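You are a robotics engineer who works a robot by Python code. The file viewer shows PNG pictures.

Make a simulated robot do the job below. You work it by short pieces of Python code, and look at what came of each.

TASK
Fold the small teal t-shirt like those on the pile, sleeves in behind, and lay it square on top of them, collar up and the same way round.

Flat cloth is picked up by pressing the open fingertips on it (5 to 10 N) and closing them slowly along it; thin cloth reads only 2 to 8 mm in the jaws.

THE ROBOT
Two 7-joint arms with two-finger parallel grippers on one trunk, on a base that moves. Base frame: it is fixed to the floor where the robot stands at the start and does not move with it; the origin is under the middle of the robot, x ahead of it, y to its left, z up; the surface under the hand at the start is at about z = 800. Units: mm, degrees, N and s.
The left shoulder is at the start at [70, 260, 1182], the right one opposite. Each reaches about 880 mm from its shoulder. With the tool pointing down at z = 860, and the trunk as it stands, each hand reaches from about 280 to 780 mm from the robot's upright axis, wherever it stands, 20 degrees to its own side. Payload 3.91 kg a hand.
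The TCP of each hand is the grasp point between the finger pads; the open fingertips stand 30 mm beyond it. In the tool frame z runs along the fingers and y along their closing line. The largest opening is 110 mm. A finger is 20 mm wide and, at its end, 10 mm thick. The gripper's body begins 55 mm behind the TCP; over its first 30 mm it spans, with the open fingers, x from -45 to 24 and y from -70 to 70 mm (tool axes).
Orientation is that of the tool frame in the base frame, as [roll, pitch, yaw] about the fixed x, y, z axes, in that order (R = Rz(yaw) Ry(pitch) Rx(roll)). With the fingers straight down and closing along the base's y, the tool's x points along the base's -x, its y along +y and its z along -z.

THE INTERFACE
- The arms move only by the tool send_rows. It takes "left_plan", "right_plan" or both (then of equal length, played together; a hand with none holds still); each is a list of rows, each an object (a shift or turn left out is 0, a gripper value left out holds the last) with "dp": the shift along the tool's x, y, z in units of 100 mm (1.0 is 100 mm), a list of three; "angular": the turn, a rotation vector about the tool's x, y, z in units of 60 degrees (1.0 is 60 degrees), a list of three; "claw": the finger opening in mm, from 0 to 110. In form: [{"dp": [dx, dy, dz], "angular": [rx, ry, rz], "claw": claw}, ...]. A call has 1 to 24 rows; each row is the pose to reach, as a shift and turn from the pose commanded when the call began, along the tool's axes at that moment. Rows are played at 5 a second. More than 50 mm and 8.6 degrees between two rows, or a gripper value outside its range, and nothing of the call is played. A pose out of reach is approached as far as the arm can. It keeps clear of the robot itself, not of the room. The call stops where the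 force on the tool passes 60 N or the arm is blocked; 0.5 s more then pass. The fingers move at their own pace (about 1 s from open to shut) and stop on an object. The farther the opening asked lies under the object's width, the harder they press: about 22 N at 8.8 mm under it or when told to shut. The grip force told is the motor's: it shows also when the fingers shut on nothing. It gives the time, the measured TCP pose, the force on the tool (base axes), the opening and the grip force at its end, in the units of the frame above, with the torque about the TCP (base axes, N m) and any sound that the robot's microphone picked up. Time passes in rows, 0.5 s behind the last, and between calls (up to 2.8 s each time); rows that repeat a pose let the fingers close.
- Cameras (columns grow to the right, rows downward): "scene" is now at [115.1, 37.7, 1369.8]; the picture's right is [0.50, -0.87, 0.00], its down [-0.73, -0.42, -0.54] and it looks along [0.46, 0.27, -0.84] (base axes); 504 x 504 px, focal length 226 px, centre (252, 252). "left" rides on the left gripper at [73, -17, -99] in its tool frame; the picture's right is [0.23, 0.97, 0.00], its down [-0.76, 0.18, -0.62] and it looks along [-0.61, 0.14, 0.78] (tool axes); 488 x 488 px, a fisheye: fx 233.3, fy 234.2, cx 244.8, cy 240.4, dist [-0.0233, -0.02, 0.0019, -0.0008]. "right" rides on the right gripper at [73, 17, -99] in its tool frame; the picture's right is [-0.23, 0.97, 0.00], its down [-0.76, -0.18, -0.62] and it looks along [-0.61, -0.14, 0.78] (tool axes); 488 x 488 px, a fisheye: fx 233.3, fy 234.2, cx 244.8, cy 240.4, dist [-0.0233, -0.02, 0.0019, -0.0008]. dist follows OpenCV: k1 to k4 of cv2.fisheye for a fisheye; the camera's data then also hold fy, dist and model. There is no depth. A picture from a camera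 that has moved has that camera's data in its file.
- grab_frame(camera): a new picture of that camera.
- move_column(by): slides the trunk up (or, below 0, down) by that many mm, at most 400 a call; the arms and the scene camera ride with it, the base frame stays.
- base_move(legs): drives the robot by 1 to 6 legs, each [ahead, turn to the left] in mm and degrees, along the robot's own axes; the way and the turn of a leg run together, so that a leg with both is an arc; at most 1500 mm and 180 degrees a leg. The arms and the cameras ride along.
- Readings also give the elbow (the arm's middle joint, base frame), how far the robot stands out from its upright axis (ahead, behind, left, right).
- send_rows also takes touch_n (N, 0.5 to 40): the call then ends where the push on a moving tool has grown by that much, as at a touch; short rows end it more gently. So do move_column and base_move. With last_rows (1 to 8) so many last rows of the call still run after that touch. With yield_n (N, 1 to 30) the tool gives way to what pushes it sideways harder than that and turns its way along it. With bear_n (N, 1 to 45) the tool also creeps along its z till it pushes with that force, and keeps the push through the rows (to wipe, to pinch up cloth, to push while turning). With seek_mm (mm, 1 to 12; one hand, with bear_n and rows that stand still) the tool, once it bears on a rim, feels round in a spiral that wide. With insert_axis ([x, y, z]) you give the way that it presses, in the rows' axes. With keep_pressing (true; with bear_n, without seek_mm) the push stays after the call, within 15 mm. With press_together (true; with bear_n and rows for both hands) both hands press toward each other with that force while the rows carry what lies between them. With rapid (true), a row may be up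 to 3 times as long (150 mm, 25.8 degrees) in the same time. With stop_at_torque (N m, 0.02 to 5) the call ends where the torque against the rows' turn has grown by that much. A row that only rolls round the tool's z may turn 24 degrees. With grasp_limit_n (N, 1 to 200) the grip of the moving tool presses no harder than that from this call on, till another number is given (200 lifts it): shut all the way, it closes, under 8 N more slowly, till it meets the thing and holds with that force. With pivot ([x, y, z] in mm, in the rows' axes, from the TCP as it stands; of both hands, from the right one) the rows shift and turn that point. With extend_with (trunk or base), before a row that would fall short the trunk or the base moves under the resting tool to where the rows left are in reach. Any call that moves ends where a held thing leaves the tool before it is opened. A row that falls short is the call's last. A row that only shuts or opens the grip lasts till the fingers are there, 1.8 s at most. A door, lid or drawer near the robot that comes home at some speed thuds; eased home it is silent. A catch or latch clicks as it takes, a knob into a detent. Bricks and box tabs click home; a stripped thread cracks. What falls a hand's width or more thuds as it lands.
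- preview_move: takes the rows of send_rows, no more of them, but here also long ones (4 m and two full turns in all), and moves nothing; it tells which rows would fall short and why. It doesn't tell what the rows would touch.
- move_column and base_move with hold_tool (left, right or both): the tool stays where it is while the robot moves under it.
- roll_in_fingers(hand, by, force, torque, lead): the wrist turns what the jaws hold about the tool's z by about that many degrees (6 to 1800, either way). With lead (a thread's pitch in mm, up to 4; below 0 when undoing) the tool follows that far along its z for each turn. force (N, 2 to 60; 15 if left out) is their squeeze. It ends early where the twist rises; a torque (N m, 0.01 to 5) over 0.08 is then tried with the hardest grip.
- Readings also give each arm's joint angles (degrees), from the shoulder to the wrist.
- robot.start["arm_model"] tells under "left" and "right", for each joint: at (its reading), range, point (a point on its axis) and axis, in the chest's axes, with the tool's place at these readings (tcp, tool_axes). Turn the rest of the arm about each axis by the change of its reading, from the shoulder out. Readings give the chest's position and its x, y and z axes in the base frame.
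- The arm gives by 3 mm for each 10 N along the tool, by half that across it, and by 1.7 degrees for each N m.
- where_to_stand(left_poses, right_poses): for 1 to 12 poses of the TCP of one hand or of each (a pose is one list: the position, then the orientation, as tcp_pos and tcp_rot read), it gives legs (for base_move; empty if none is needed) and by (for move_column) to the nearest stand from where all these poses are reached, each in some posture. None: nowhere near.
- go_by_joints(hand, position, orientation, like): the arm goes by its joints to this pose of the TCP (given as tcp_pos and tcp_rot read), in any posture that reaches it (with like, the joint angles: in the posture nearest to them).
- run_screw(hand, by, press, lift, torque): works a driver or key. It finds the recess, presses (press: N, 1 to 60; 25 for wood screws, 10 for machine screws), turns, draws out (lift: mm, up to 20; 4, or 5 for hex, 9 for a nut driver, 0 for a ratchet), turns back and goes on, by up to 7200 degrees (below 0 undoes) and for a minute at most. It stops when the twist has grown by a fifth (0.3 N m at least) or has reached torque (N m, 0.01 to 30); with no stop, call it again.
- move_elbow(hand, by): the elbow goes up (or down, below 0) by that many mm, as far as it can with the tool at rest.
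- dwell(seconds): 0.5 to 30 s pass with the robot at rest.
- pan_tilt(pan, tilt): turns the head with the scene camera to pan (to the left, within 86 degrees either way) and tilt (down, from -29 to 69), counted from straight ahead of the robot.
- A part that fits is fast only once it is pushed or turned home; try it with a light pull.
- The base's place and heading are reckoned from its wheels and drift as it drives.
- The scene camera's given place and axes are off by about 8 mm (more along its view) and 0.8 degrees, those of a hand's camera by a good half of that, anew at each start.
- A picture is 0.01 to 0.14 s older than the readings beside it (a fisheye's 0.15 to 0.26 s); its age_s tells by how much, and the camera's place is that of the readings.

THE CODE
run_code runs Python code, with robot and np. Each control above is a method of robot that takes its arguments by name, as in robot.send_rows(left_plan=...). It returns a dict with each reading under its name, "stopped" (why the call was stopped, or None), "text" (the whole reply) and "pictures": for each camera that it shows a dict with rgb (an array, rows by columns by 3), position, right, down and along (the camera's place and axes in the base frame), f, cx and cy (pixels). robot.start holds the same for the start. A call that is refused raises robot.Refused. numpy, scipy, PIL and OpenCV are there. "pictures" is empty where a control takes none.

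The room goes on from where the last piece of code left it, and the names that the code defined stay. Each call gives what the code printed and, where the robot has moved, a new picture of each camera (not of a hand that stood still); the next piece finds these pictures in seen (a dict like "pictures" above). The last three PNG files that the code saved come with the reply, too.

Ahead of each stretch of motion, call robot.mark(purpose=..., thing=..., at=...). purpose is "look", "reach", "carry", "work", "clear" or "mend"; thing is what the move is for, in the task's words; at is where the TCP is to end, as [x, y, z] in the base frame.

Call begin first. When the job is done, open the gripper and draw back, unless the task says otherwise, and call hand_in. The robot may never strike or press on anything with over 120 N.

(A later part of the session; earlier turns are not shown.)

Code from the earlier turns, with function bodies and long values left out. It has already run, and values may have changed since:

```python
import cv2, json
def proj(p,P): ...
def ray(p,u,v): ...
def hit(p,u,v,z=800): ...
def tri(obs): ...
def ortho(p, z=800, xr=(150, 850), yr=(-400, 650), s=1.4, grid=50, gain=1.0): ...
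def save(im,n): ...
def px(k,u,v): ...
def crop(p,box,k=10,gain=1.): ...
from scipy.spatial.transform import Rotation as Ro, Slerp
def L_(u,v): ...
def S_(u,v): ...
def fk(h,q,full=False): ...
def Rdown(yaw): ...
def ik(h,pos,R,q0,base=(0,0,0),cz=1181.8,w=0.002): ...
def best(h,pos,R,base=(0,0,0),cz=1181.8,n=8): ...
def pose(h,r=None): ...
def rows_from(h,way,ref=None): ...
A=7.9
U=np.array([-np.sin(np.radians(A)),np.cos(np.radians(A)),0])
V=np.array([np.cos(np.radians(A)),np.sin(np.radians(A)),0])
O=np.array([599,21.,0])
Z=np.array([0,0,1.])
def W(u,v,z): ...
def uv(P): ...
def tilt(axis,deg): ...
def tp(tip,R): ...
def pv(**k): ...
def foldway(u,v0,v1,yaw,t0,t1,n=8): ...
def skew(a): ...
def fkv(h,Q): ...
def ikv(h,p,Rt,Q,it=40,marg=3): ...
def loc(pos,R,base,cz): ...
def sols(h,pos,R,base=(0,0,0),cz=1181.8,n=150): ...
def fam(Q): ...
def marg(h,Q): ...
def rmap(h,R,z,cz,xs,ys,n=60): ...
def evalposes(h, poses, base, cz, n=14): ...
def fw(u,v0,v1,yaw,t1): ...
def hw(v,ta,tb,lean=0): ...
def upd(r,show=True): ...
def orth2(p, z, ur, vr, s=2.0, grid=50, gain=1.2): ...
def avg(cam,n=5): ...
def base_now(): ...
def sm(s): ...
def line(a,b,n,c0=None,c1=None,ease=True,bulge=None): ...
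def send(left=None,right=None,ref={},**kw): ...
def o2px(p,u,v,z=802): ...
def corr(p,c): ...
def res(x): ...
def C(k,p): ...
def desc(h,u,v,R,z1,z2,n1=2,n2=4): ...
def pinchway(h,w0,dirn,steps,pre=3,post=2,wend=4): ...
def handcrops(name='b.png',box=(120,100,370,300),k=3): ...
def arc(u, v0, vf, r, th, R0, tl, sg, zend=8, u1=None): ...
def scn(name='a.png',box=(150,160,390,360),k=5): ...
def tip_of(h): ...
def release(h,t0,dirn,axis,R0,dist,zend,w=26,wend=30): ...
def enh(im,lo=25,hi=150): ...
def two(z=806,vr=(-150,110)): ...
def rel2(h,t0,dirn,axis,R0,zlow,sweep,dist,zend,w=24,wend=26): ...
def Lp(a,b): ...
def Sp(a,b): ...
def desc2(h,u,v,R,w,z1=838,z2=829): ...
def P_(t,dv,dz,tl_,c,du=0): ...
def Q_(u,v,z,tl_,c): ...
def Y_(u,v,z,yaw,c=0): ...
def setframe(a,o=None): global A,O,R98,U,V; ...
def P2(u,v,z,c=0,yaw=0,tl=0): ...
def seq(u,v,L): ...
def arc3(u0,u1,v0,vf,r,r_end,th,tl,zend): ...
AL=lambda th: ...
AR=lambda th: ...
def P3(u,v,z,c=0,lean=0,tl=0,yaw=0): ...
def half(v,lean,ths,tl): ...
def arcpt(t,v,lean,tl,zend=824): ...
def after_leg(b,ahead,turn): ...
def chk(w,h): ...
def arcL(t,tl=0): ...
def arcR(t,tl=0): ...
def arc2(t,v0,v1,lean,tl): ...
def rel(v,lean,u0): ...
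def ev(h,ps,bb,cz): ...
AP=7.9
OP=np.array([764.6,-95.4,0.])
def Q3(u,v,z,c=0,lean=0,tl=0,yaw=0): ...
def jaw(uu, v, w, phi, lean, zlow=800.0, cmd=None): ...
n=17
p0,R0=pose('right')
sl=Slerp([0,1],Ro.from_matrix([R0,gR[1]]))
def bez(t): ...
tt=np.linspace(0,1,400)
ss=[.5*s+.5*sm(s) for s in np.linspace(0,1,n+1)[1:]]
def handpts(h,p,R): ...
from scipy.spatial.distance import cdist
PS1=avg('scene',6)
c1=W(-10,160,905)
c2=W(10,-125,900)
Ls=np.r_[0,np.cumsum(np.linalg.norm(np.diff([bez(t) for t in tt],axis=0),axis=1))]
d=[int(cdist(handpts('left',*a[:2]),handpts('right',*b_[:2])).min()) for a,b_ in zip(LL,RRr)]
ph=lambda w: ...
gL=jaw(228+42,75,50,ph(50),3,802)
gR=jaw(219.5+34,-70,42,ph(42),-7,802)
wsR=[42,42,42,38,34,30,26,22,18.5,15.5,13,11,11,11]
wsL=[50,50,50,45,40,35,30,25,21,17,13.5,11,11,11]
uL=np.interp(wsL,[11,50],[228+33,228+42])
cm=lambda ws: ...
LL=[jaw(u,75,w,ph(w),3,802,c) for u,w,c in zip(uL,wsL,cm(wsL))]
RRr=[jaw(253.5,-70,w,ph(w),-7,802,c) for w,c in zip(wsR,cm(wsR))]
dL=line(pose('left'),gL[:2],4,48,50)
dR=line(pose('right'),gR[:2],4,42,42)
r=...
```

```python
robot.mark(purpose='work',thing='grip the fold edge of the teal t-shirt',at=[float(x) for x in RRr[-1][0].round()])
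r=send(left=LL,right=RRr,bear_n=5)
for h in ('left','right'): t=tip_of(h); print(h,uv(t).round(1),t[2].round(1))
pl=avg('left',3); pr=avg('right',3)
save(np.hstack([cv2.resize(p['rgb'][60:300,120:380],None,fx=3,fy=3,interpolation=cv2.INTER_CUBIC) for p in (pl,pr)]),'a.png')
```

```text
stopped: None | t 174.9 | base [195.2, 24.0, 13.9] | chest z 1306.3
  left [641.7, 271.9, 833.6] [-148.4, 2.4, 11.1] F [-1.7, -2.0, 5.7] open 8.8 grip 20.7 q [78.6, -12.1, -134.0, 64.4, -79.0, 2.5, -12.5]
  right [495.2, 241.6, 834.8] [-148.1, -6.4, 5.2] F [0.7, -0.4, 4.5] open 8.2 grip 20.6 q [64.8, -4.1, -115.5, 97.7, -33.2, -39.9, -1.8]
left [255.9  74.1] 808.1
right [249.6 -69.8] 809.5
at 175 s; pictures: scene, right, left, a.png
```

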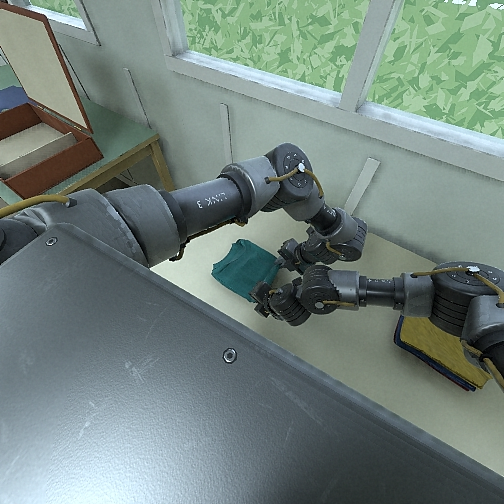

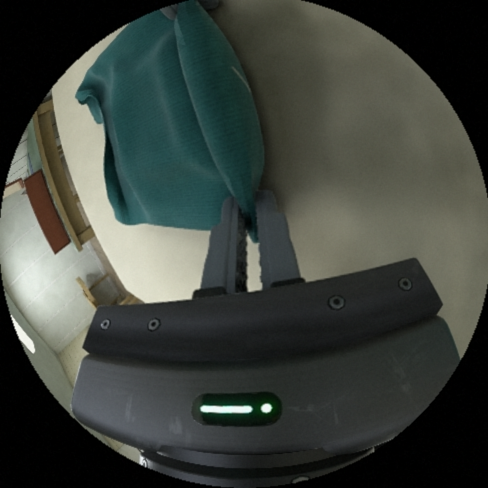

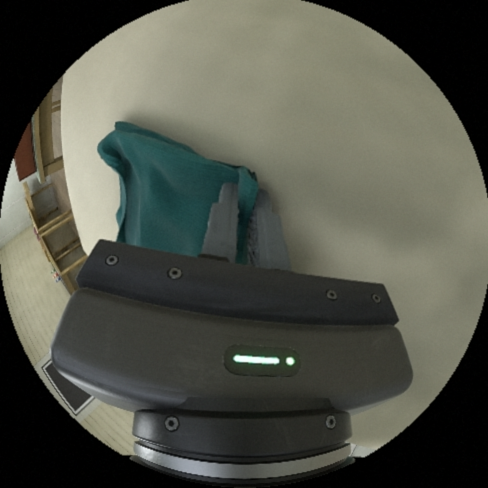

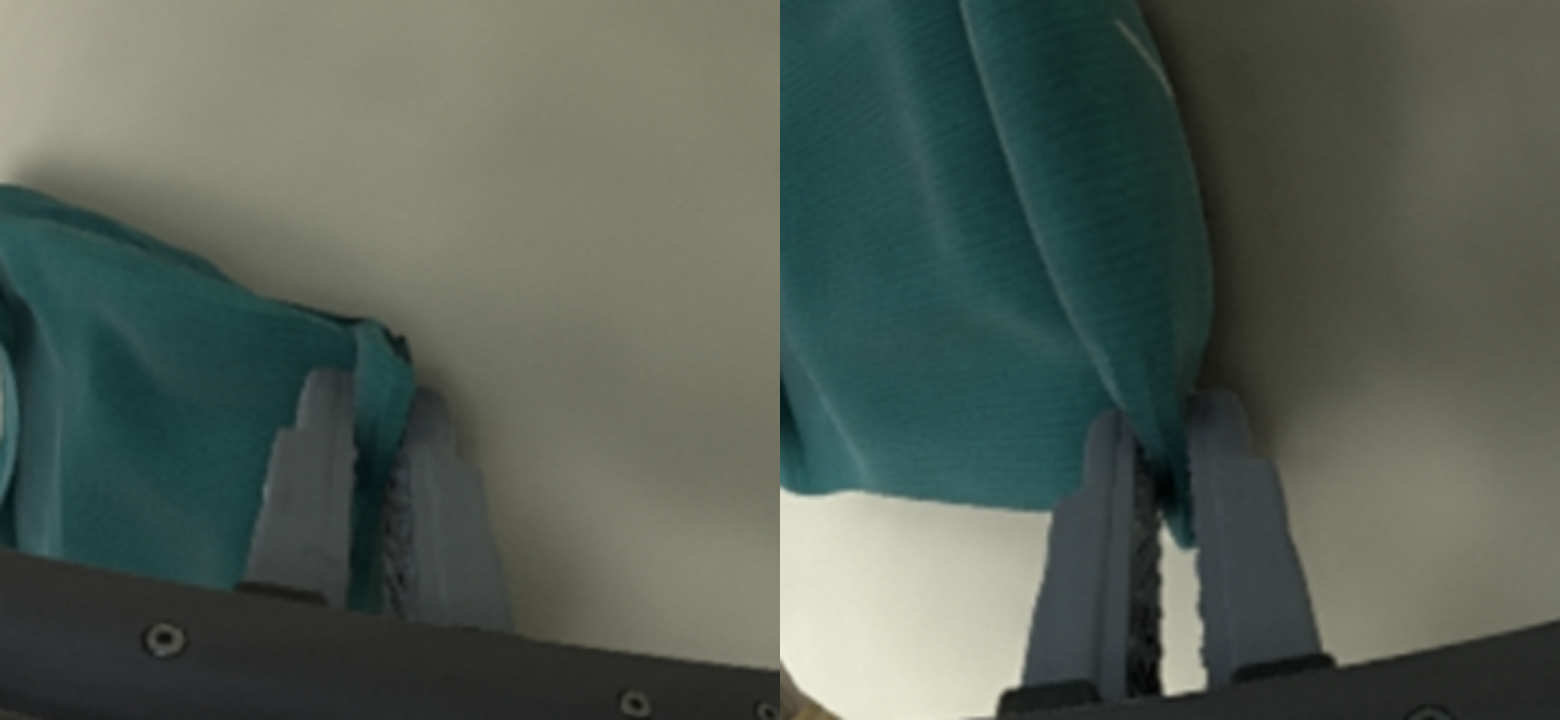

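```python
A0,O0=A,O.copy()
setframe(AP,OP[:2])
save(orth2(C('scene',PS1),846,(-280,60),(-150,150),3,25,1.2),'b.png')
setframe(A0,O0[:2])
path=[(254,816,-31),(255,832,-30),(256,856,-29),(256,885,-27),(254,918,-25),(250,952,-23),(244,985,-20),(236,1015,-17),(226,1042,-14),(215,1065,-11),(203,1082,-8),(191,1093,-6),(181,1098,-4)]
sk=np.linspace(3,0,len(path))
LL=[P3(u+s,74.5,z,0,3,t) for (u,z,t),s in zip(path,sk)]; RRr=[P3(u-s,-70.5,z,0,-7,t) for (u,z,t),s in zip(path,sk)]
b,cz=base_now(); print(ev('left',LL,b,cz),ev('right',RRr,b,cz))
r=pv(left=LL,right=RRr)
```

```text
[ 8  9  9  9 12 14 15 17 19 21 22 24 19] [24 21 19 16 14 12  9  9  8  8  8  9  9]
every row is in reach
at 175 s; pictures: scene, b.png
```

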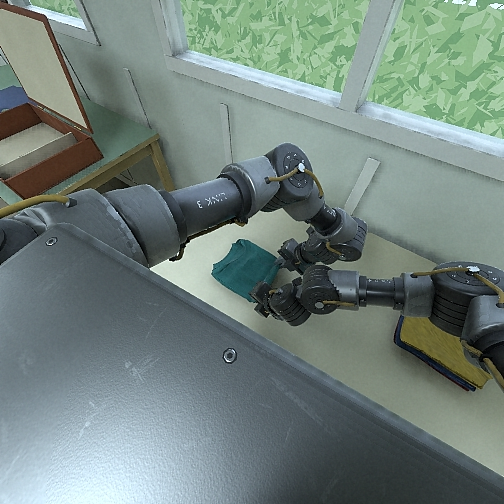

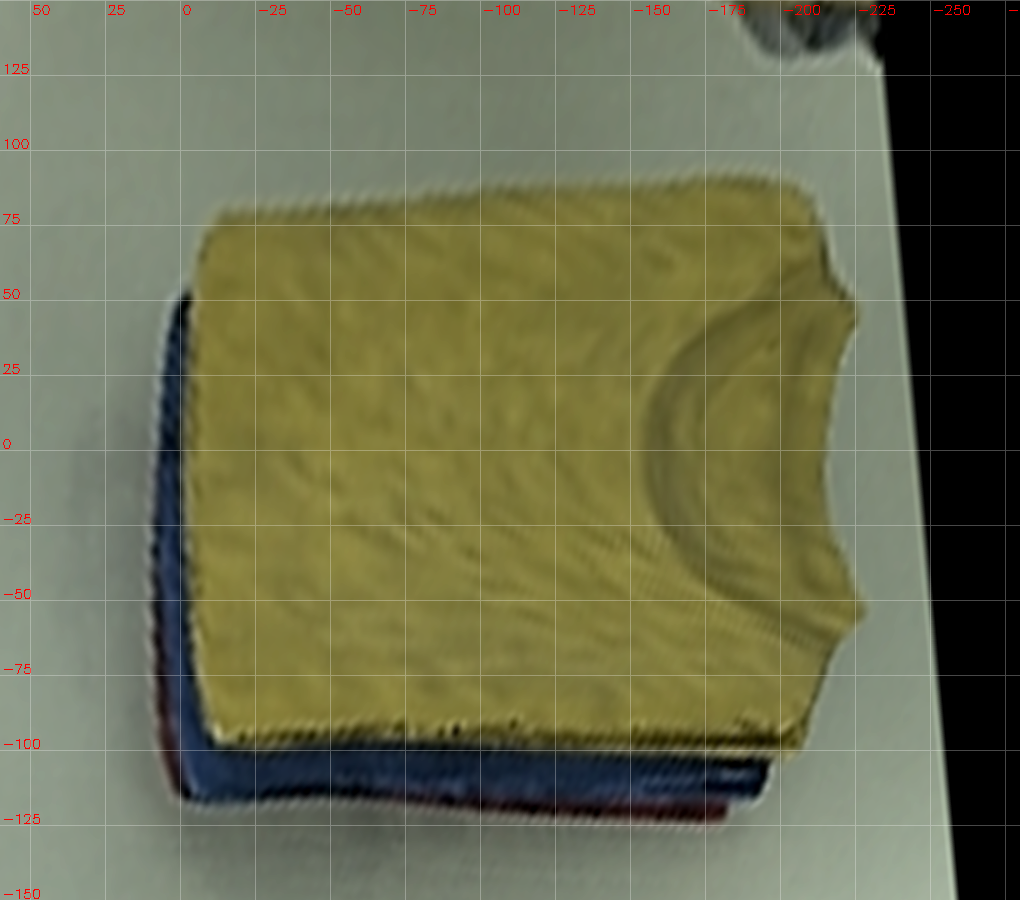

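```python
robot.mark(purpose='carry',thing='folded teal t-shirt',at=[float(x) for x in RRr[-1][0].round()])
r=send(left=LL,right=RRr)
for h in ('left','right'): t=tip_of(h); print(h,uv(t).round(1),t[2].round(1))
pl=avg('left',3); pr=avg('right',3); ps=avg('scene',3)
save(np.hstack([cv2.resize(p['rgb'][0:330,60:420],None,fx=2.2,fy=2.2,interpolation=cv2.INTER_CUBIC) for p in (pl,pr)]),'a.png')
save(cv2.resize(ps['rgb'][150:400,150:450],None,fx=3.5,fy=3.5,interpolation=cv2.INTER_CUBIC),'b.png')
```

```text
stopped: None | t 178.1 | base [195.2, 24.0, 13.9] | chest z 1306.3
  left [652.4, 214.2, 1125.8] [-176.0, 3.0, 9.3] F [-0.7, 0.1, -0.6] open 8.2 grip 19.0 q [116.9, 6.0, -114.0, 100.7, -69.0, 25.4, -2.4]
  right [506.1, 188.2, 1125.9] [-176.0, -6.7, 9.0] F [0.7, -0.1, -0.4] open 7.7 grip 20.0 q [117.1, -14.1, -96.8, 114.9, -68.4, 10.5, 45.3]
left [183.6  75.4] 1095.9
right [181.6 -68.1] 1096.2
at 178 s; pictures: scene, right, left, a.png, b.png
```

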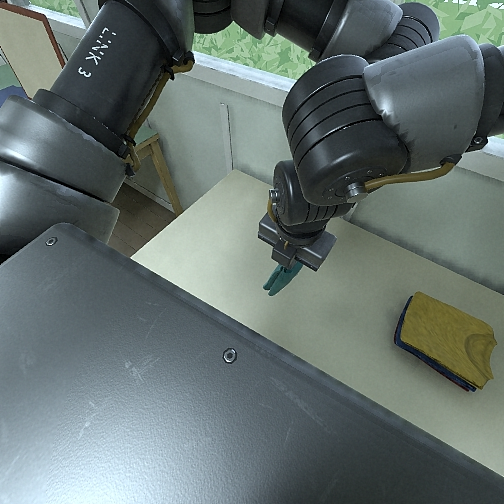

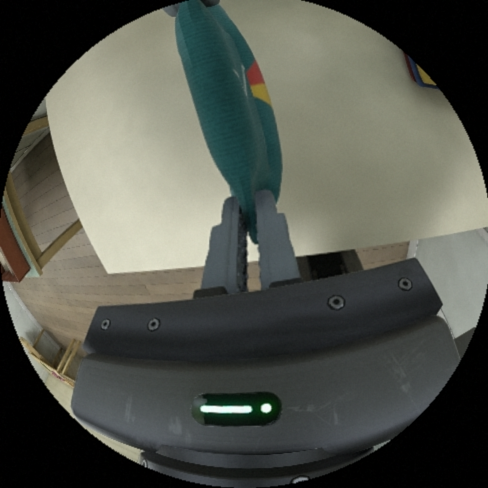

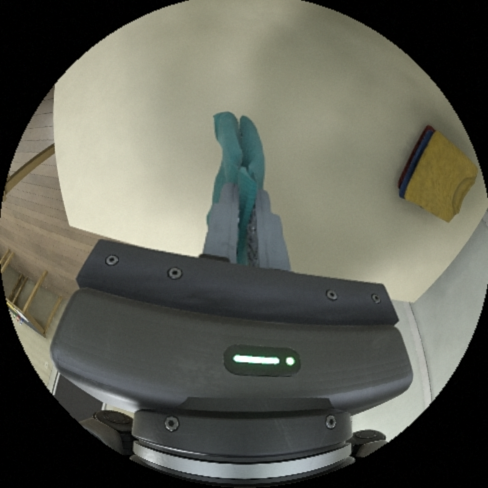

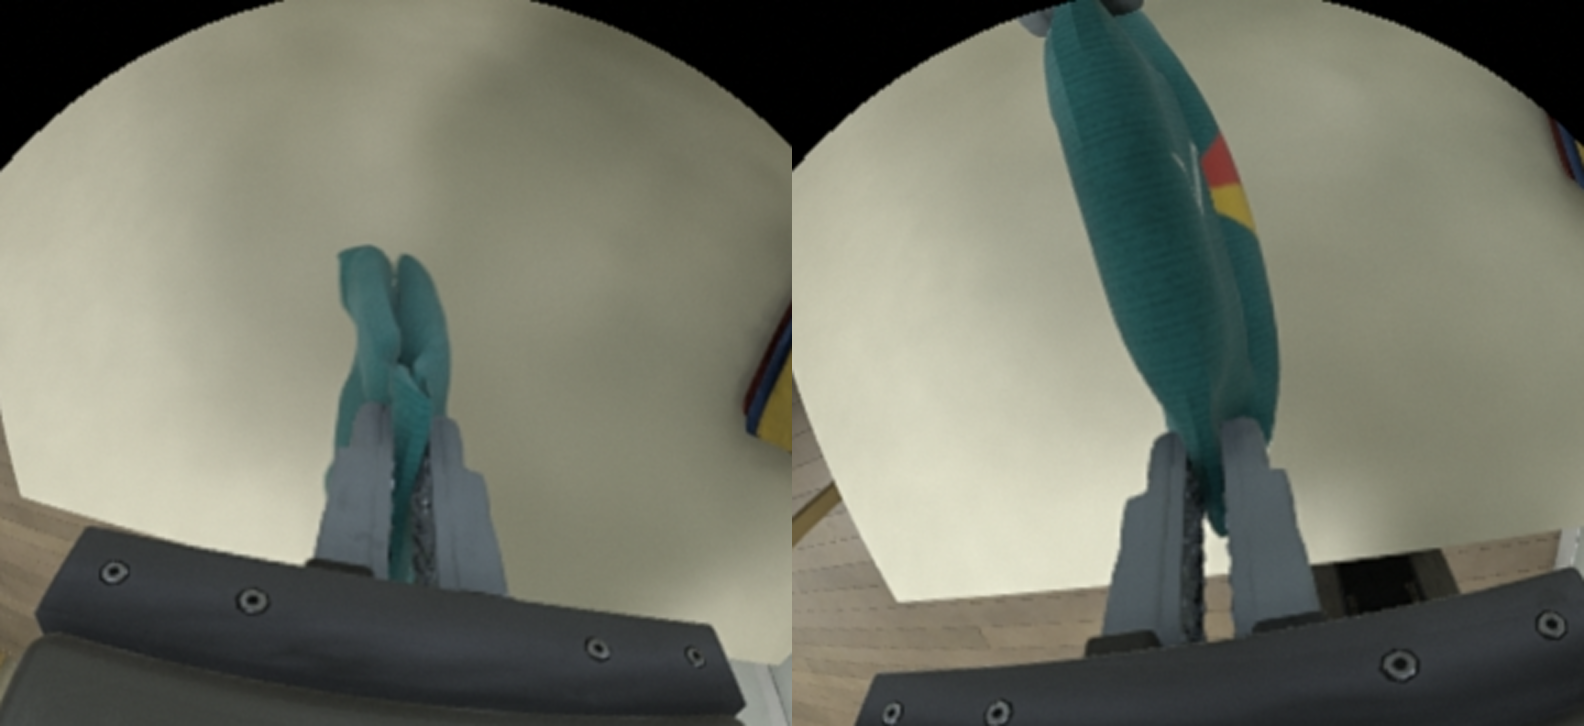

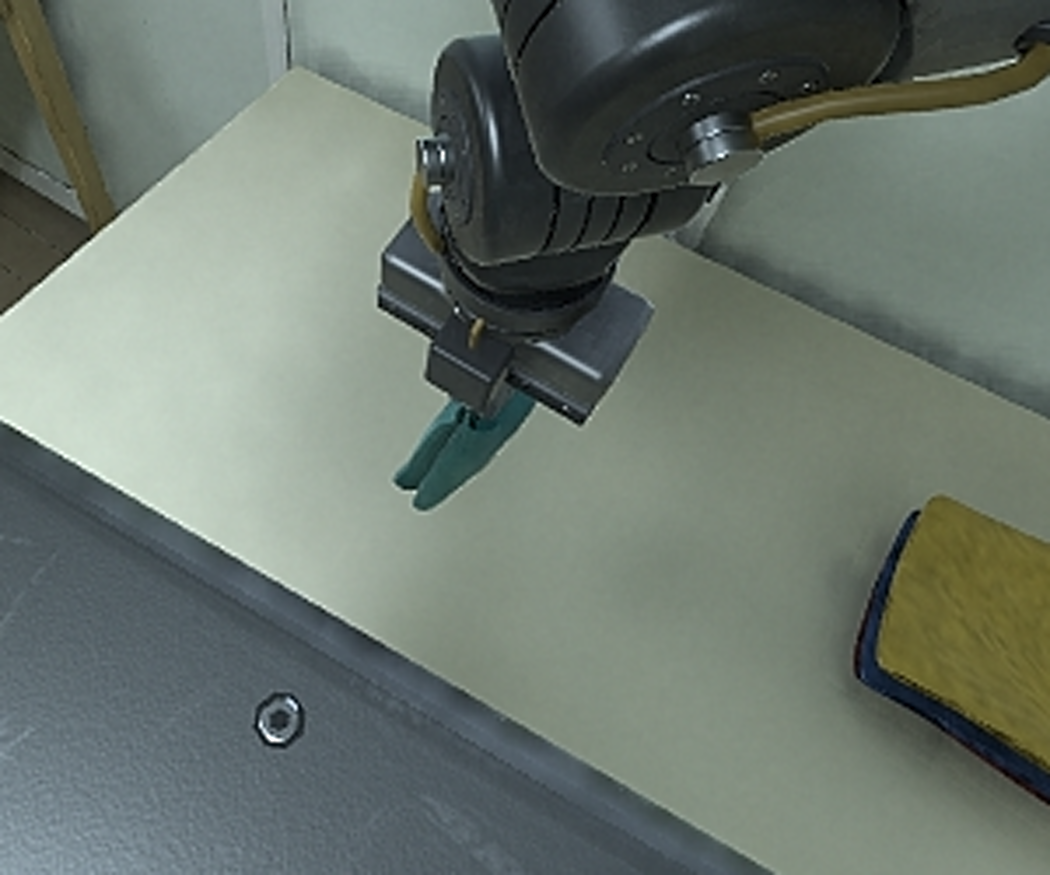

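```python
AP=8.8; OP=np.array([764.6,-95.4,0.])-7*np.array([np.cos(.15),np.sin(.15),0])
ly=[(-235,1072,28),(-225,1045,28),(-170,990,26),(-110,930,25),(-60,885,24),(-30,865,24),(10,885,18)]
b,cz=base_now()
for ah in (30,45,60):
  for hd in (-16,-18,-20):
    bb=after_leg(b,ah,hd-b[2])
    print(ah,hd,np.round(bb),'L',ev('left',[Q3(u,72.5,z,0,3,t) for u,z,t in ly],bb,cz),'R',ev('right',[Q3(u,-72.5,z,0,-7,t) for u,z,t in ly],bb,cz))
```

```text
30 -16 [227.  24. -16.] L [-4  2 13 24 31 35 35] R [14 14 15 11  9  6  6]
30 -18 [227.  23. -18.] L [ 3  7 17 28 34 35 35] R [14 15 15 10  8  4  5]
30 -20 [227.  23. -20.] L [ 8 11 22 31 37 35 35] R [14 15 15 10  6  3  3]
45 -16 [242.  23. -16.] L [ 2  4 15 25 32 35 35] R [14 14 15 12  9  5  6]
45 -18 [242.  23. -18.] L [ 6  9 19 29 35 35 35] R [15 14 15 10  8  4  4]
45 -20 [242.  22. -20.] L [11 13 23 32 38 35 34] R [15 14 15 10  6  3  3]
60 -16 [257.  23. -16.] L [ 4  6 17 26 33 36 35] R [13 14 14 12  9  6  6]
60 -18 [257.  22. -18.] L [ 8 11 21 30 36 35 35] R [14 14 15 10  7  4  5]
60 -20 [257.  21. -20.] L [13 15 25 33 39 35 34] R [15 14 16 10  6  3  3]
at 178 s; pictures: none, as the robot has not moved
```

```python
robot.mark(purpose='carry',thing='folded teal t-shirt',at=[595,-5,1126])
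r=upd(robot.base_move(legs=[[50,-32.2]]))
print(r['text'][-300:])
setframe(AP,OP[:2])
for h in ('left','right'): t=tip_of(h); print(h,uv(t).round(1),t[2].round(1))
pl=avg('left',3); pr=avg('right',3); ps=avg('scene',3)
save(np.hstack([orth2(C(k,p),846,(-280,60),(-150,150),1.75,25,1.3) for k,p in (('left',pl),('right',pr),('scene',ps))]),'b.png')
```

```text
stopped: None | t 180.5 | base [246.5, 22.1, -19.4] | chest z 1306.3
  left [732.1, -67.8, 1125.6] [-176.1, 3.0, -23.9] F [-0.7, 0.2, -0.3] open 8.0 grip 18.6 q [116.9, 6.1, -113.9, 100.8, -69.0, 25.3, -2.2]
  right [595.3, -9.0, 1126.1] [-176.0, -6.7, -24.2] F [0.8, -0.2, 0.0] open 7.7 grip 19.5 q [117.1, -14.2, -96.7, 115.0, -68.4, 10.5, 45.4]
.0, -238.0, 1467.0]
trunk travel left (down, up): [-816.0, 124.0]
robot x, y, heading: [246.5, 22.1, -19.4]
stands out: [590.0, 280.0, 340.0, 330.0]
chest position: [248.2, 22.8, 1306.3]
chest axes: [[0.9429, -0.3329, 0.0], [0.3329, 0.9429, -0.001], [0.0004, 0.001, 1.0]]
head pan, tilt: [30.0, 57.6]
left [ 34.8 -21.1] 1095.7
right [ 111.1 -143. ] 1096.4
at 181 s; pictures: scene, right, left, b.png
```

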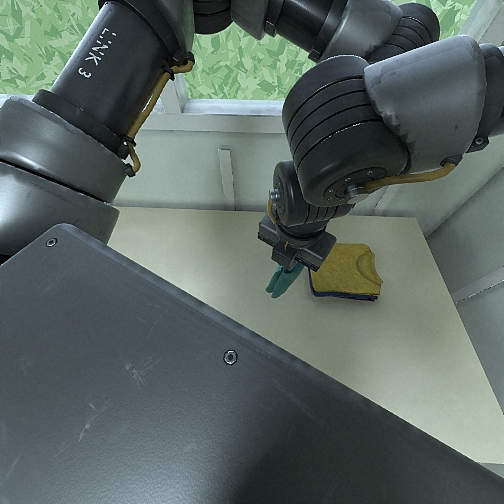

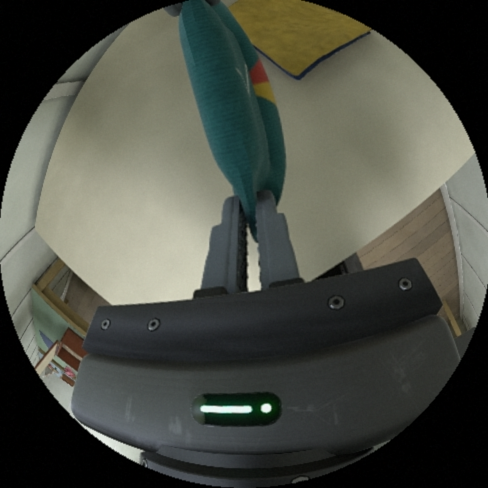

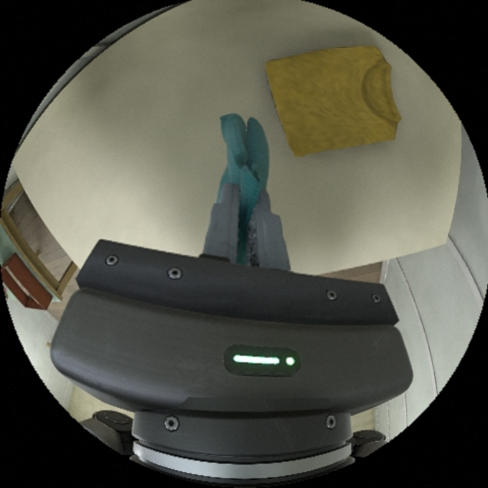

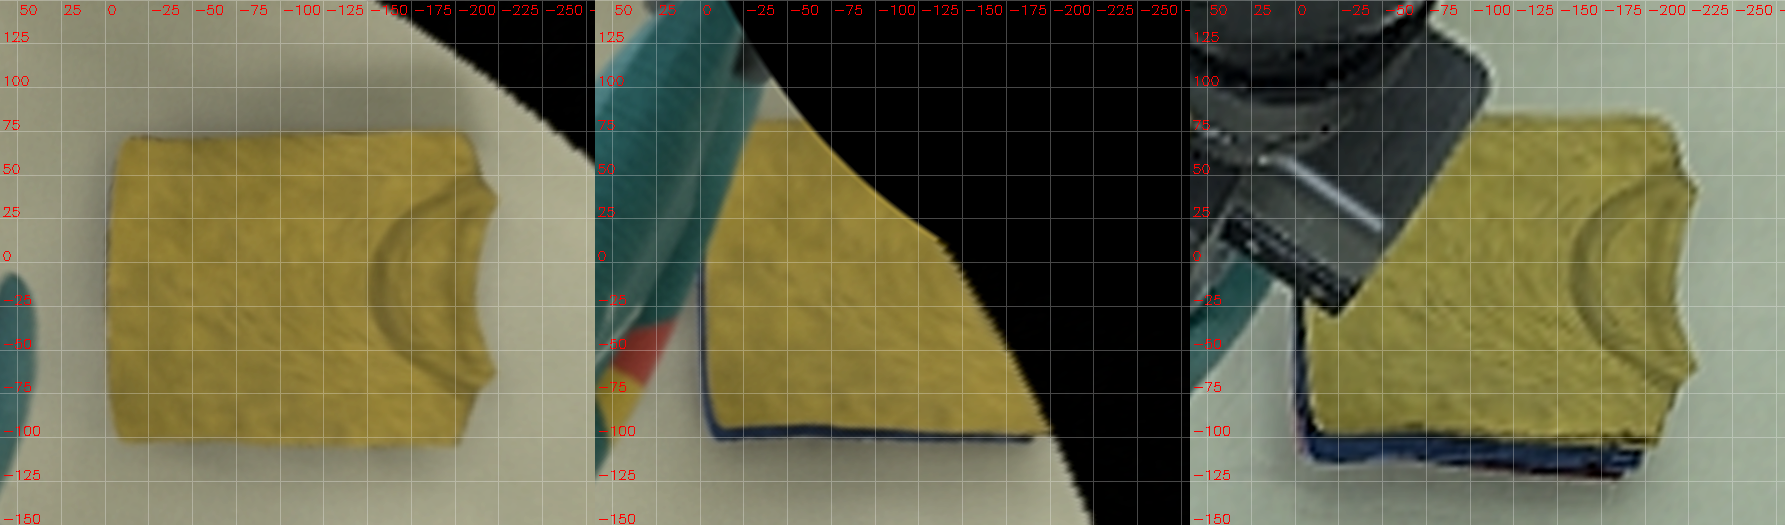

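```python
pl=avg('left',6); ps=avg('scene',6); pr=avg('right',6)
def outline(k,p,z):
    im=orth2(C(k,p),z,(-280,60),(-150,150),2,0,1.0).astype(float)
    m=((im[...,0]+im[...,1])/2-im[...,2]>0.38*(im[...,0]+im[...,1])/2)&(im[...,0]>50)
    m=cv2.morphologyEx(m.astype(np.uint8),cv2.MORPH_OPEN,np.ones((3,3),np.uint8))
    c=max(cv2.findContours(m,cv2.RETR_EXTERNAL,cv2.CHAIN_APPROX_NONE)[0],key=cv2.contourArea)[:,0]
    return np.c_[60-(c[:,0]+.5)/2,150-(c[:,1]+.5)/2]
for z in (840,846,852):
  for k,p in (('left',pl),('scene',ps),('right',pr)):
    c=outline(k,p,z); o=[]
    for u in (-25,-75,-125,-180):
        s=c[abs(c[:,0]-u)<2,1]; o.append((s.min(),s.max()) if len(s) else None)
    nk=[c[m][c[m,0].argmin()] for m in (c[:,1]>-10,c[:,1]<-15)]
    fe=[c[abs(c[:,1]-v)<2,0].max() for v in (-80,-13,55) if (abs(c[:,1]-v)<2).any()]
    print(z,k,np.round(o,0).tolist() if None not in o else o,'neck',np.round(nk).tolist(),'fold',fe)
print(C('left',pl)['position'],C('scene',ps)['position'],C('right',pr)['position'])
```

```text
840 left [[-105.0, 72.0], [-105.0, 72.0], [-107.0, 74.0], [-107.0, 76.0]] neck [[-228.0, 33.0], [-226.0, -66.0]] fold [np.float64(-3.75), np.float64(-1.75), np.float64(-7.25)]
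840 scene [[-93.0, -26.0], [-93.0, 36.0], [-97.0, 87.0], [-100.0, 86.0]] neck [[-232.0, 44.0], [-231.0, -58.0]] fold [np.float64(-11.75), np.float64(-38.25), np.float64(-87.25)]
840 right [[-93.0, 72.0], [-93.0, 72.0], [-95.0, 27.0], [-97.0, -46.0]] neck [[-157.0, -10.0], [-205.0, -96.0]] fold [np.float64(-8.25), np.float64(-5.25), np.float64(-19.75)]
846 left [[-102.0, 72.0], [-103.0, 72.0], [-105.0, 74.0], [-105.0, 75.0]] neck [[-224.0, 33.0], [-223.0, -64.0]] fold [np.float64(-4.25), np.float64(-2.25), np.float64(-7.25)]
846 scene [[-96.0, -30.0], [-96.0, 37.0], [-100.0, 83.0], [-103.0, 82.0]] neck [[-228.0, 40.0], [-228.0, -60.0]] fold [np.float64(-11.75), np.float64(-36.75), np.float64(-86.75)]
846 right [[-93.0, 73.0], [-93.0, 67.0], [-95.0, 23.0], [-97.0, -51.0]] neck [[-152.0, -10.0], [-201.0, -96.0]] fold [np.float64(-7.25), np.float64(-4.25), np.float64(-19.25)]
852 left [[-100.0, 71.0], [-101.0, 71.0], [-102.0, 74.0], [-102.0, 75.0]] neck [[-221.0, 33.0], [-219.0, -62.0]] fold [np.float64(-4.25), np.float64(-2.25), np.float64(-7.25)]
852 scene [[-99.0, -32.0], [-98.0, 38.0], [-103.0, 79.0], [-104.0, 78.0]] neck [[-224.0, 36.0], [-224.0, -64.0]] fold [np.float64(-9.75), np.float64(-40.75), np.float64(-87.25)]
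852 right [[-93.0, 73.0], [-94.0, 62.0], [-96.0, 19.0], [-99.0, -59.0]] neck [[-148.0, -9.0], [-196.0, -96.0]] fold [np.float64(-6.25), np.float64(-3.25), np.float64(-18.75)]
[ 804.96935786  -92.70639023 1227.7880581 ] [ 364.46537498   16.48957787 1493.23936596] [ 644.08053604  -53.7083317  1226.83881756]
at 182 s; pictures: none, as the robot has not moved
```

```python
OP=W(-2.5,-13.5,0); AP=9.0; setframe(AP,OP[:2])
def pair(u,v,z,yaw,tl,half_=72.5,c=0,dz=0):
    Rz=tilt(Z,yaw); out=[]
    for sgn,ln in ((1,3),(-1,-7)):
        R=Rz@tilt(-V,tl)@tilt(U,ln)@Rdown(A); out.append((tp(W(u,v,z+sgn*dz)+Rz@V*sgn*half_,R),R,c))
    return out
tl_,tr_=tip_of('left'),tip_of('right'); c0=uv((tl_+tr_)/2); d=uv(tl_)-uv(tr_); y0=np.degrees(np.arctan2(d[0],d[1])); print(c0,y0,np.linalg.norm(d))
n=16; ss=[.25*s+.75*sm(s) for s in np.linspace(0,1,n+1)[1:]]
PP=[pair(c0[0]+(-226-c0[0])*s,c0[1]+(2-c0[1])*(1-(1-s)**1.3),1098-(1098-1082)*s**3,y0*(1-s),-4+31*s,72.3) for s in ss]
LL=[p[0] for p in PP]; RRr=[p[1] for p in PP]
b,cz=base_now(); print(ev('left',LL,b,cz),ev('right',RRr,b,cz)); chk(LL,'left'); chk(RRr,'right')
r=pv(left=LL,right=RRr)
if 'every row is in reach' in r['text']:
    robot.mark(purpose='carry',thing='folded teal t-shirt',at=[float(x) for x in RRr[-1][0].round()])
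    r=send(left=LL,right=RRr)
    for h in ('left','right'): t=tip_of(h); print(h,uv(t).round(1),t[2].round(1))
    pl=avg('left',3); pr=avg('right',3); ps=avg('scene',3)
    save(np.hstack([cv2.resize(p['rgb'][0:330,20:420],None,fx=2.2,fy=2.2,interpolation=cv2.INTER_CUBIC) for p in (pl,pr)]),'a.png')
    save(cv2.resize(ps['rgb'][130:330,260:480],None,fx=4.5,fy=4.5,interpolation=cv2.INTER_CUBIC),'b.png')
```

```text
[ 75.68741873 -68.30220318] -32.25015224807691 143.83256940829432
[24 24 20 25 23 24 23 22 21 19 18 16 14 13 12 11] [10 11 12 13 14 17 17 19 18 20 20 19 11 14 16 15]
left [(7, np.float64(1.8)), (11, np.float64(1.8)), (15, np.float64(2.4)), (17, np.float64(2.8)), (20, np.float64(3.2)), (21, np.float64(3.5)), (22, np.float64(3.7)), (22, np.float64(3.8)), (22, np.float64(3.8)), (21, np.float64(3.7)), (20, np.float64(3.5)), (18, np.float64(3.2)), (16, np.float64(2.8)), (13, np.float64(2.4)), (10, np.float64(1.8)), (6, np.float64(1.1))]
right [(8, np.float64(1.5)), (13, np.float64(1.8)), (18, np.float64(2.4)), (21, np.float64(2.8)), (24, np.float64(3.2)), (26, np.float64(3.5)), (28, np.float64(3.7)), (29, np.float64(3.8)), (29, np.float64(3.8)), (28, np.float64(3.7)), (26, np.float64(3.5)), (24, np.float64(3.2)), (21, np.float64(2.8)), (18, np.float64(2.4)), (13, np.float64(1.8)), (8, np.float64(1.1))]
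every row is in reach
stopped: None | t 185.9 | base [246.5, 22.1, -19.4] | chest z 1306.4
  left [853.0, -299.9, 1108.3] [152.8, 2.4, 7.5] F [0.1, -0.2, 0.4] open 7.8 grip 17.7 q [99.9, -11.5, -110.8, 42.7, -51.5, 26.7, 4.5]
  right [705.0, -323.4, 1108.5] [152.7, -6.4, 11.9] F [0.5, -0.5, -0.1] open 7.5 grip 19.3 q [121.1, 3.9, -129.8, 108.0, -69.4, 2.8, -23.9]
left [-227.1   74.4] 1081.6
right [-227.1  -70.4] 1082.0
at 186 s; pictures: scene, right, left, a.png, b.png
```

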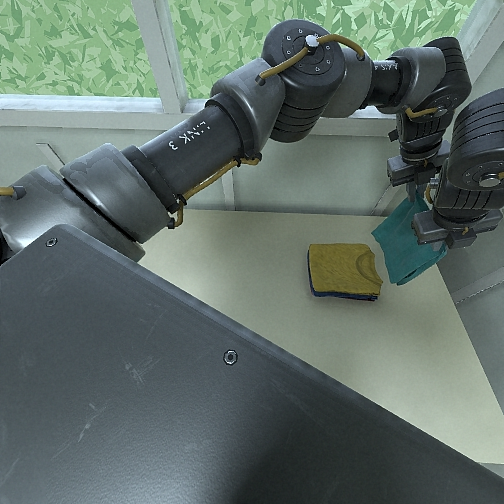

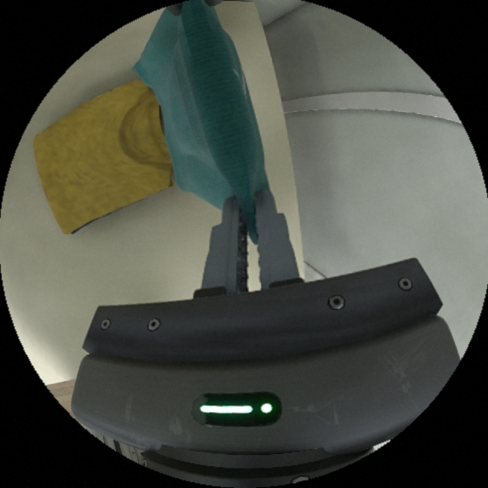

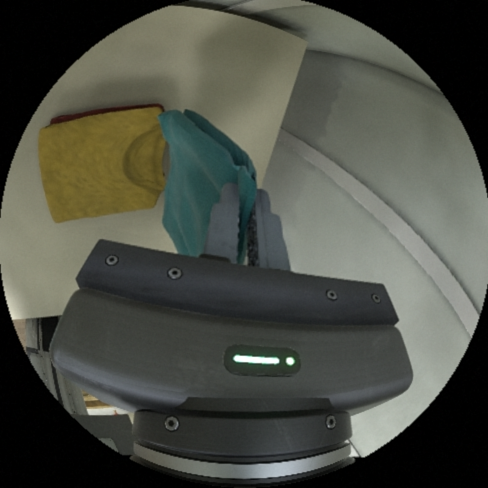

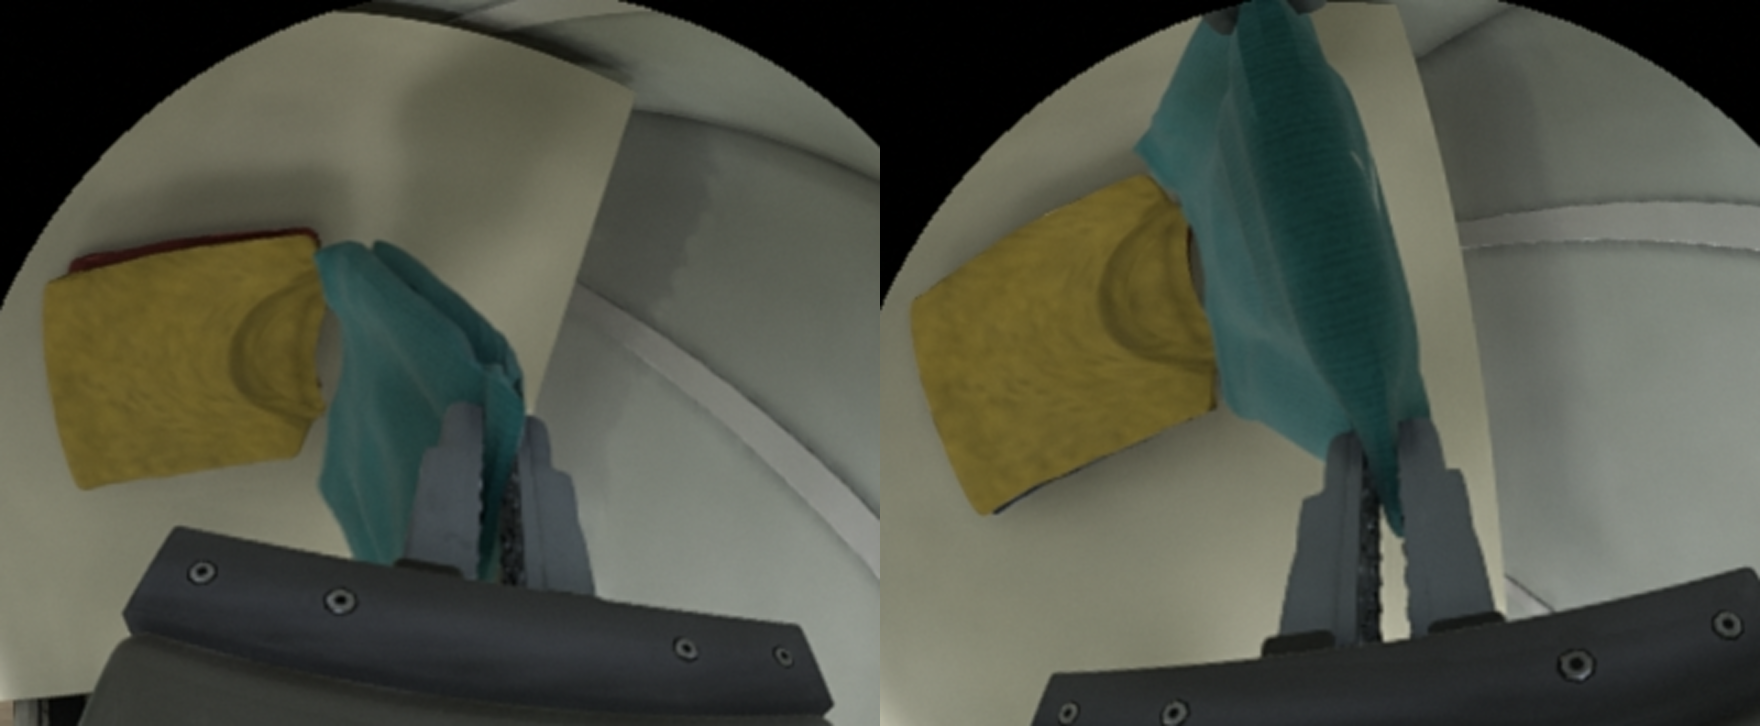

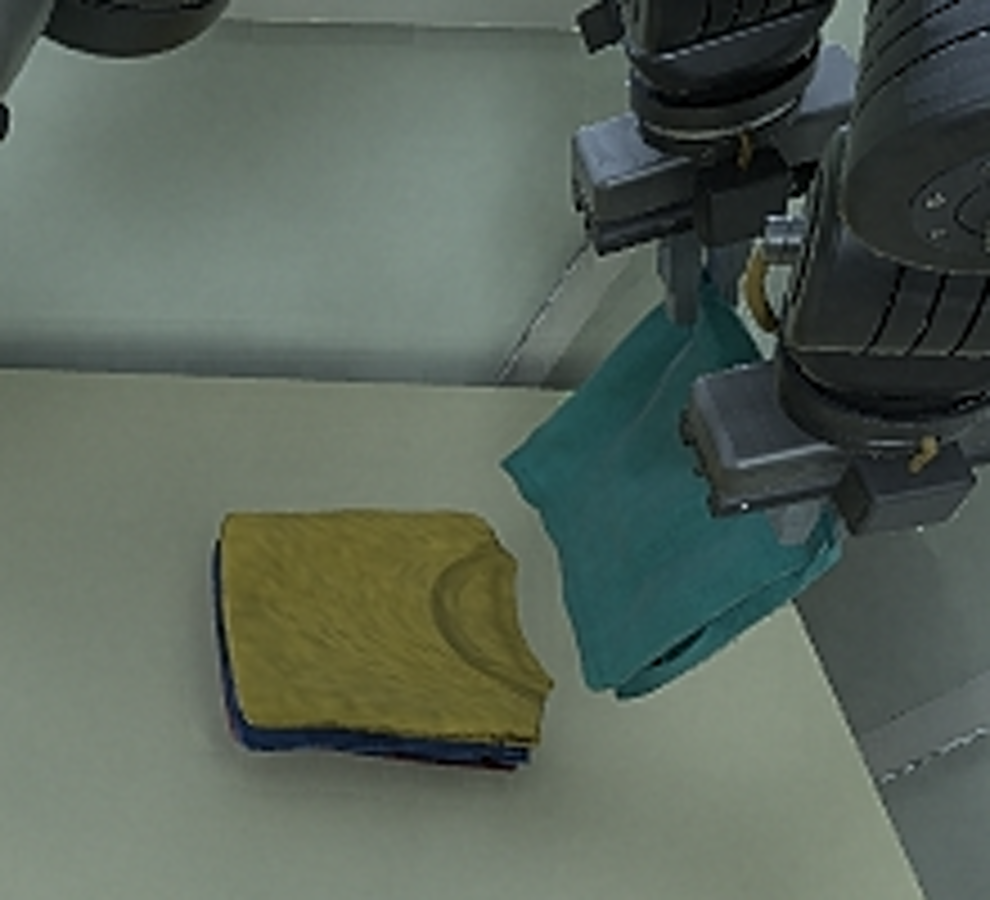

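```python
cl,cr,cs=C('left',pl),C('right',pr),C('scene',ps)
def T3(obs):
    P=tri(obs); P=P[0] if isinstance(P,tuple) else P
    return uv(P).round(1),round(float(P[2]),1),[np.round(proj(p,P)-np.array(q),1).tolist() for p,q in obs]
try:
    print('far hem',T3([(cl,(164.5,116)),(cr,(135.9,68.2)),(cs,(371.8,232.9))]))
    print('near hem',T3([(cl,(165.5,220.5)),(cr,(178,182)),(cs,(391,283))]))
except Exception as e: print(e)
save(np.hstack([orth2(p,852,(-280,60),(-150,150),1.75,25,1.3) for p in (cl,cr,cs)]),'b.png')
```

```text
not enough values to unpack (expected 3, got 2)
at 186 s; pictures: b.png
```

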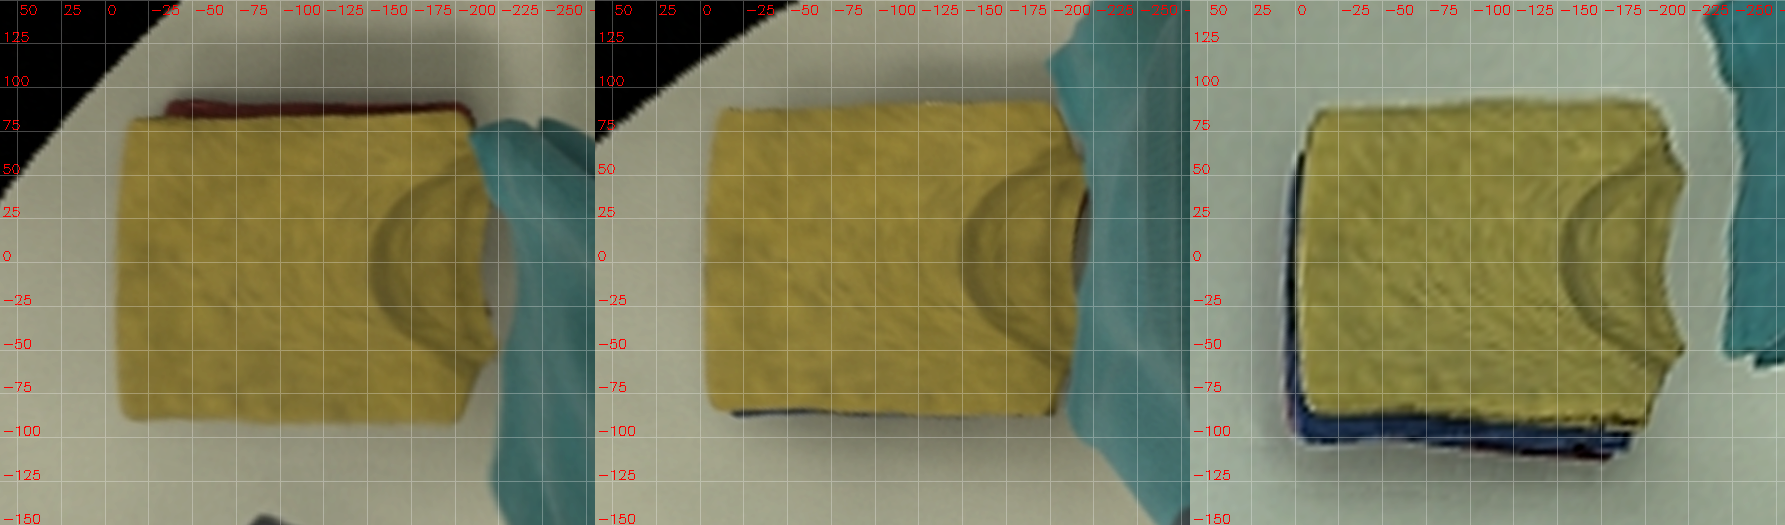

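```python
def T3(obs):
    P,e=tri(obs); return uv(P).round(1),round(float(P[2]),1),np.round(e,1)
print('far hem',T3([(cl,164.5,116),(cr,135.9,68.2),(cs,371.8,232.9)]))
print('near hem',T3([(cl,165.5,220.5),(cr,178,182),(cs,391,283)]))
def onplane(p,x,y,v):
    d=ray(p,x,y); t=(v-uv(p['position'])[1])/(d@V); P=p['position']+t*d; return uv(P).round(1),round(float(P[2]),1)
for v in (-95,-90,-85): print('near shoulder',onplane(cs,398.2,284.9,v))
for v in (84,88,92): print('far shoulder',onplane(cl,191.8,110.5,v))
save(cv2.resize(enh(pl['rgb'][90:240,140:290]) if False else np.clip(pl['rgb'][90:240,140:290]*1.7,0,255).astype(np.uint8),None,fx=6,fy=6,interpolation=cv2.INTER_CUBIC),'a.png')
```

```text
far hem (array([-196.9,   87.8]), 918.3, array([3.4, 1.6, 1.8]))
near hem (array([-209.6,  -78. ]), 907.5, array([2.3, 4.4, 2.5]))
near shoulder (array([-215.2,  -95. ]), 927.6)
near shoulder (array([-222.6,  -90. ]), 916.8)
near shoulder (array([-230.1,  -85. ]), 906.1)
far shoulder (array([-246.5,   84. ]), 871.2)
far shoulder (array([-241.1,   88. ]), 889.9)
far shoulder (array([-235.7,   92. ]), 908.7)
at 186 s; pictures: a.png
```

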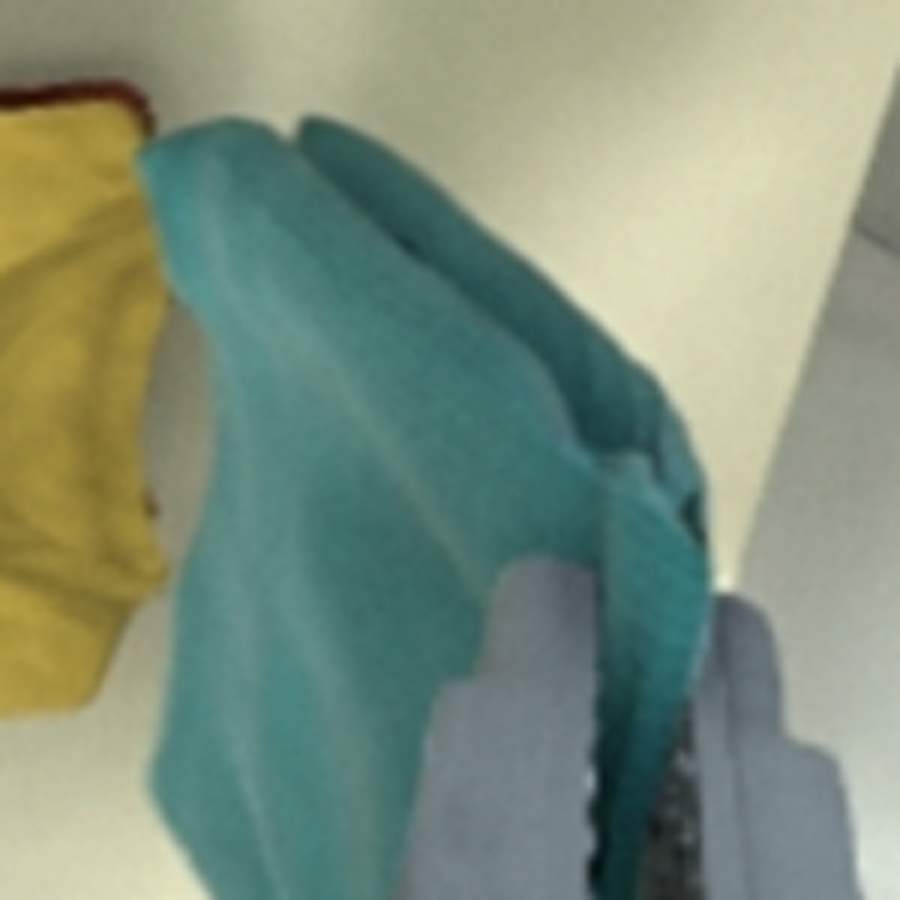

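```python
path=[(-226.5,1068,27),(-225,1052,27),(-222,1038,27),(-216,1025,27),(-204,1013,27),(-187,1001,27),(-167,988,26.5),(-146,973,26),(-125,957,25.5),(-105,940,25),(-87,923,24.5),(-71,907,24),(-58,893,24),(-49,883,24),(-43,877,24)]
PP=[pair(u,max(0,2-i*.7),z,0,t,72.4) for i,(u,z,t) in enumerate(path)]
LL=[p[0] for p in PP]; RRr=[p[1] for p in PP]
r=pv(left=LL,right=RRr)
if 'every row is in reach' in r['text']:
    robot.mark(purpose='carry',thing='folded teal t-shirt onto the pile',at=[float(x) for x in RRr[-1][0].round()])
    r=send(left=LL,right=RRr)
    for h in ('left','right'): t=tip_of(h); print(h,uv(t).round(1),t[2].round(1))
    pl=avg('left',3); pr=avg('right',3); ps=avg('scene',3)
    cl,cr,cs=C('left',pl),C('right',pr),C('scene',ps)
    save(np.hstack([cv2.resize(p['rgb'][0:330,88:488],None,fx=2.2,fy=2.2,interpolation=cv2.INTER_CUBIC) for p in (pl,pr)]),'a.png')
    save(np.hstack([orth2(p,868,(-280,60),(-150,150),1.75,25,1.3) for p in (cl,cr,cs)]),'b.png')
    save(cv2.resize(ps['rgb'][170:330,260:440],None,fx=5,fy=5,interpolation=cv2.INTER_CUBIC),'c.png')
```

```text
every row is in reach
stopped: None | t 191.5 | base [246.5, 22.1, -19.4] | chest z 1305.1
  left [821.8, -119.2, 905.3] [156.1, 3.1, 8.0] F [-0.3, -0.7, 1.9] open 8.0 grip 18.6 q [83.5, 16.3, -113.2, 80.6, -40.3, -0.1, 2.6]
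  right [672.5, -143.2, 905.2] [155.8, -6.5, 12.4] F [0.6, -1.0, 1.4] open 7.7 grip 19.3 q [91.8, -19.9, -129.1, 91.3, -73.1, -9.5, -7.8]
left [-42.2  71.6] 877.9
right [-42.5 -74.1] 878.0
at 192 s; pictures: scene, right, left, a.png, b.png, c.png
```

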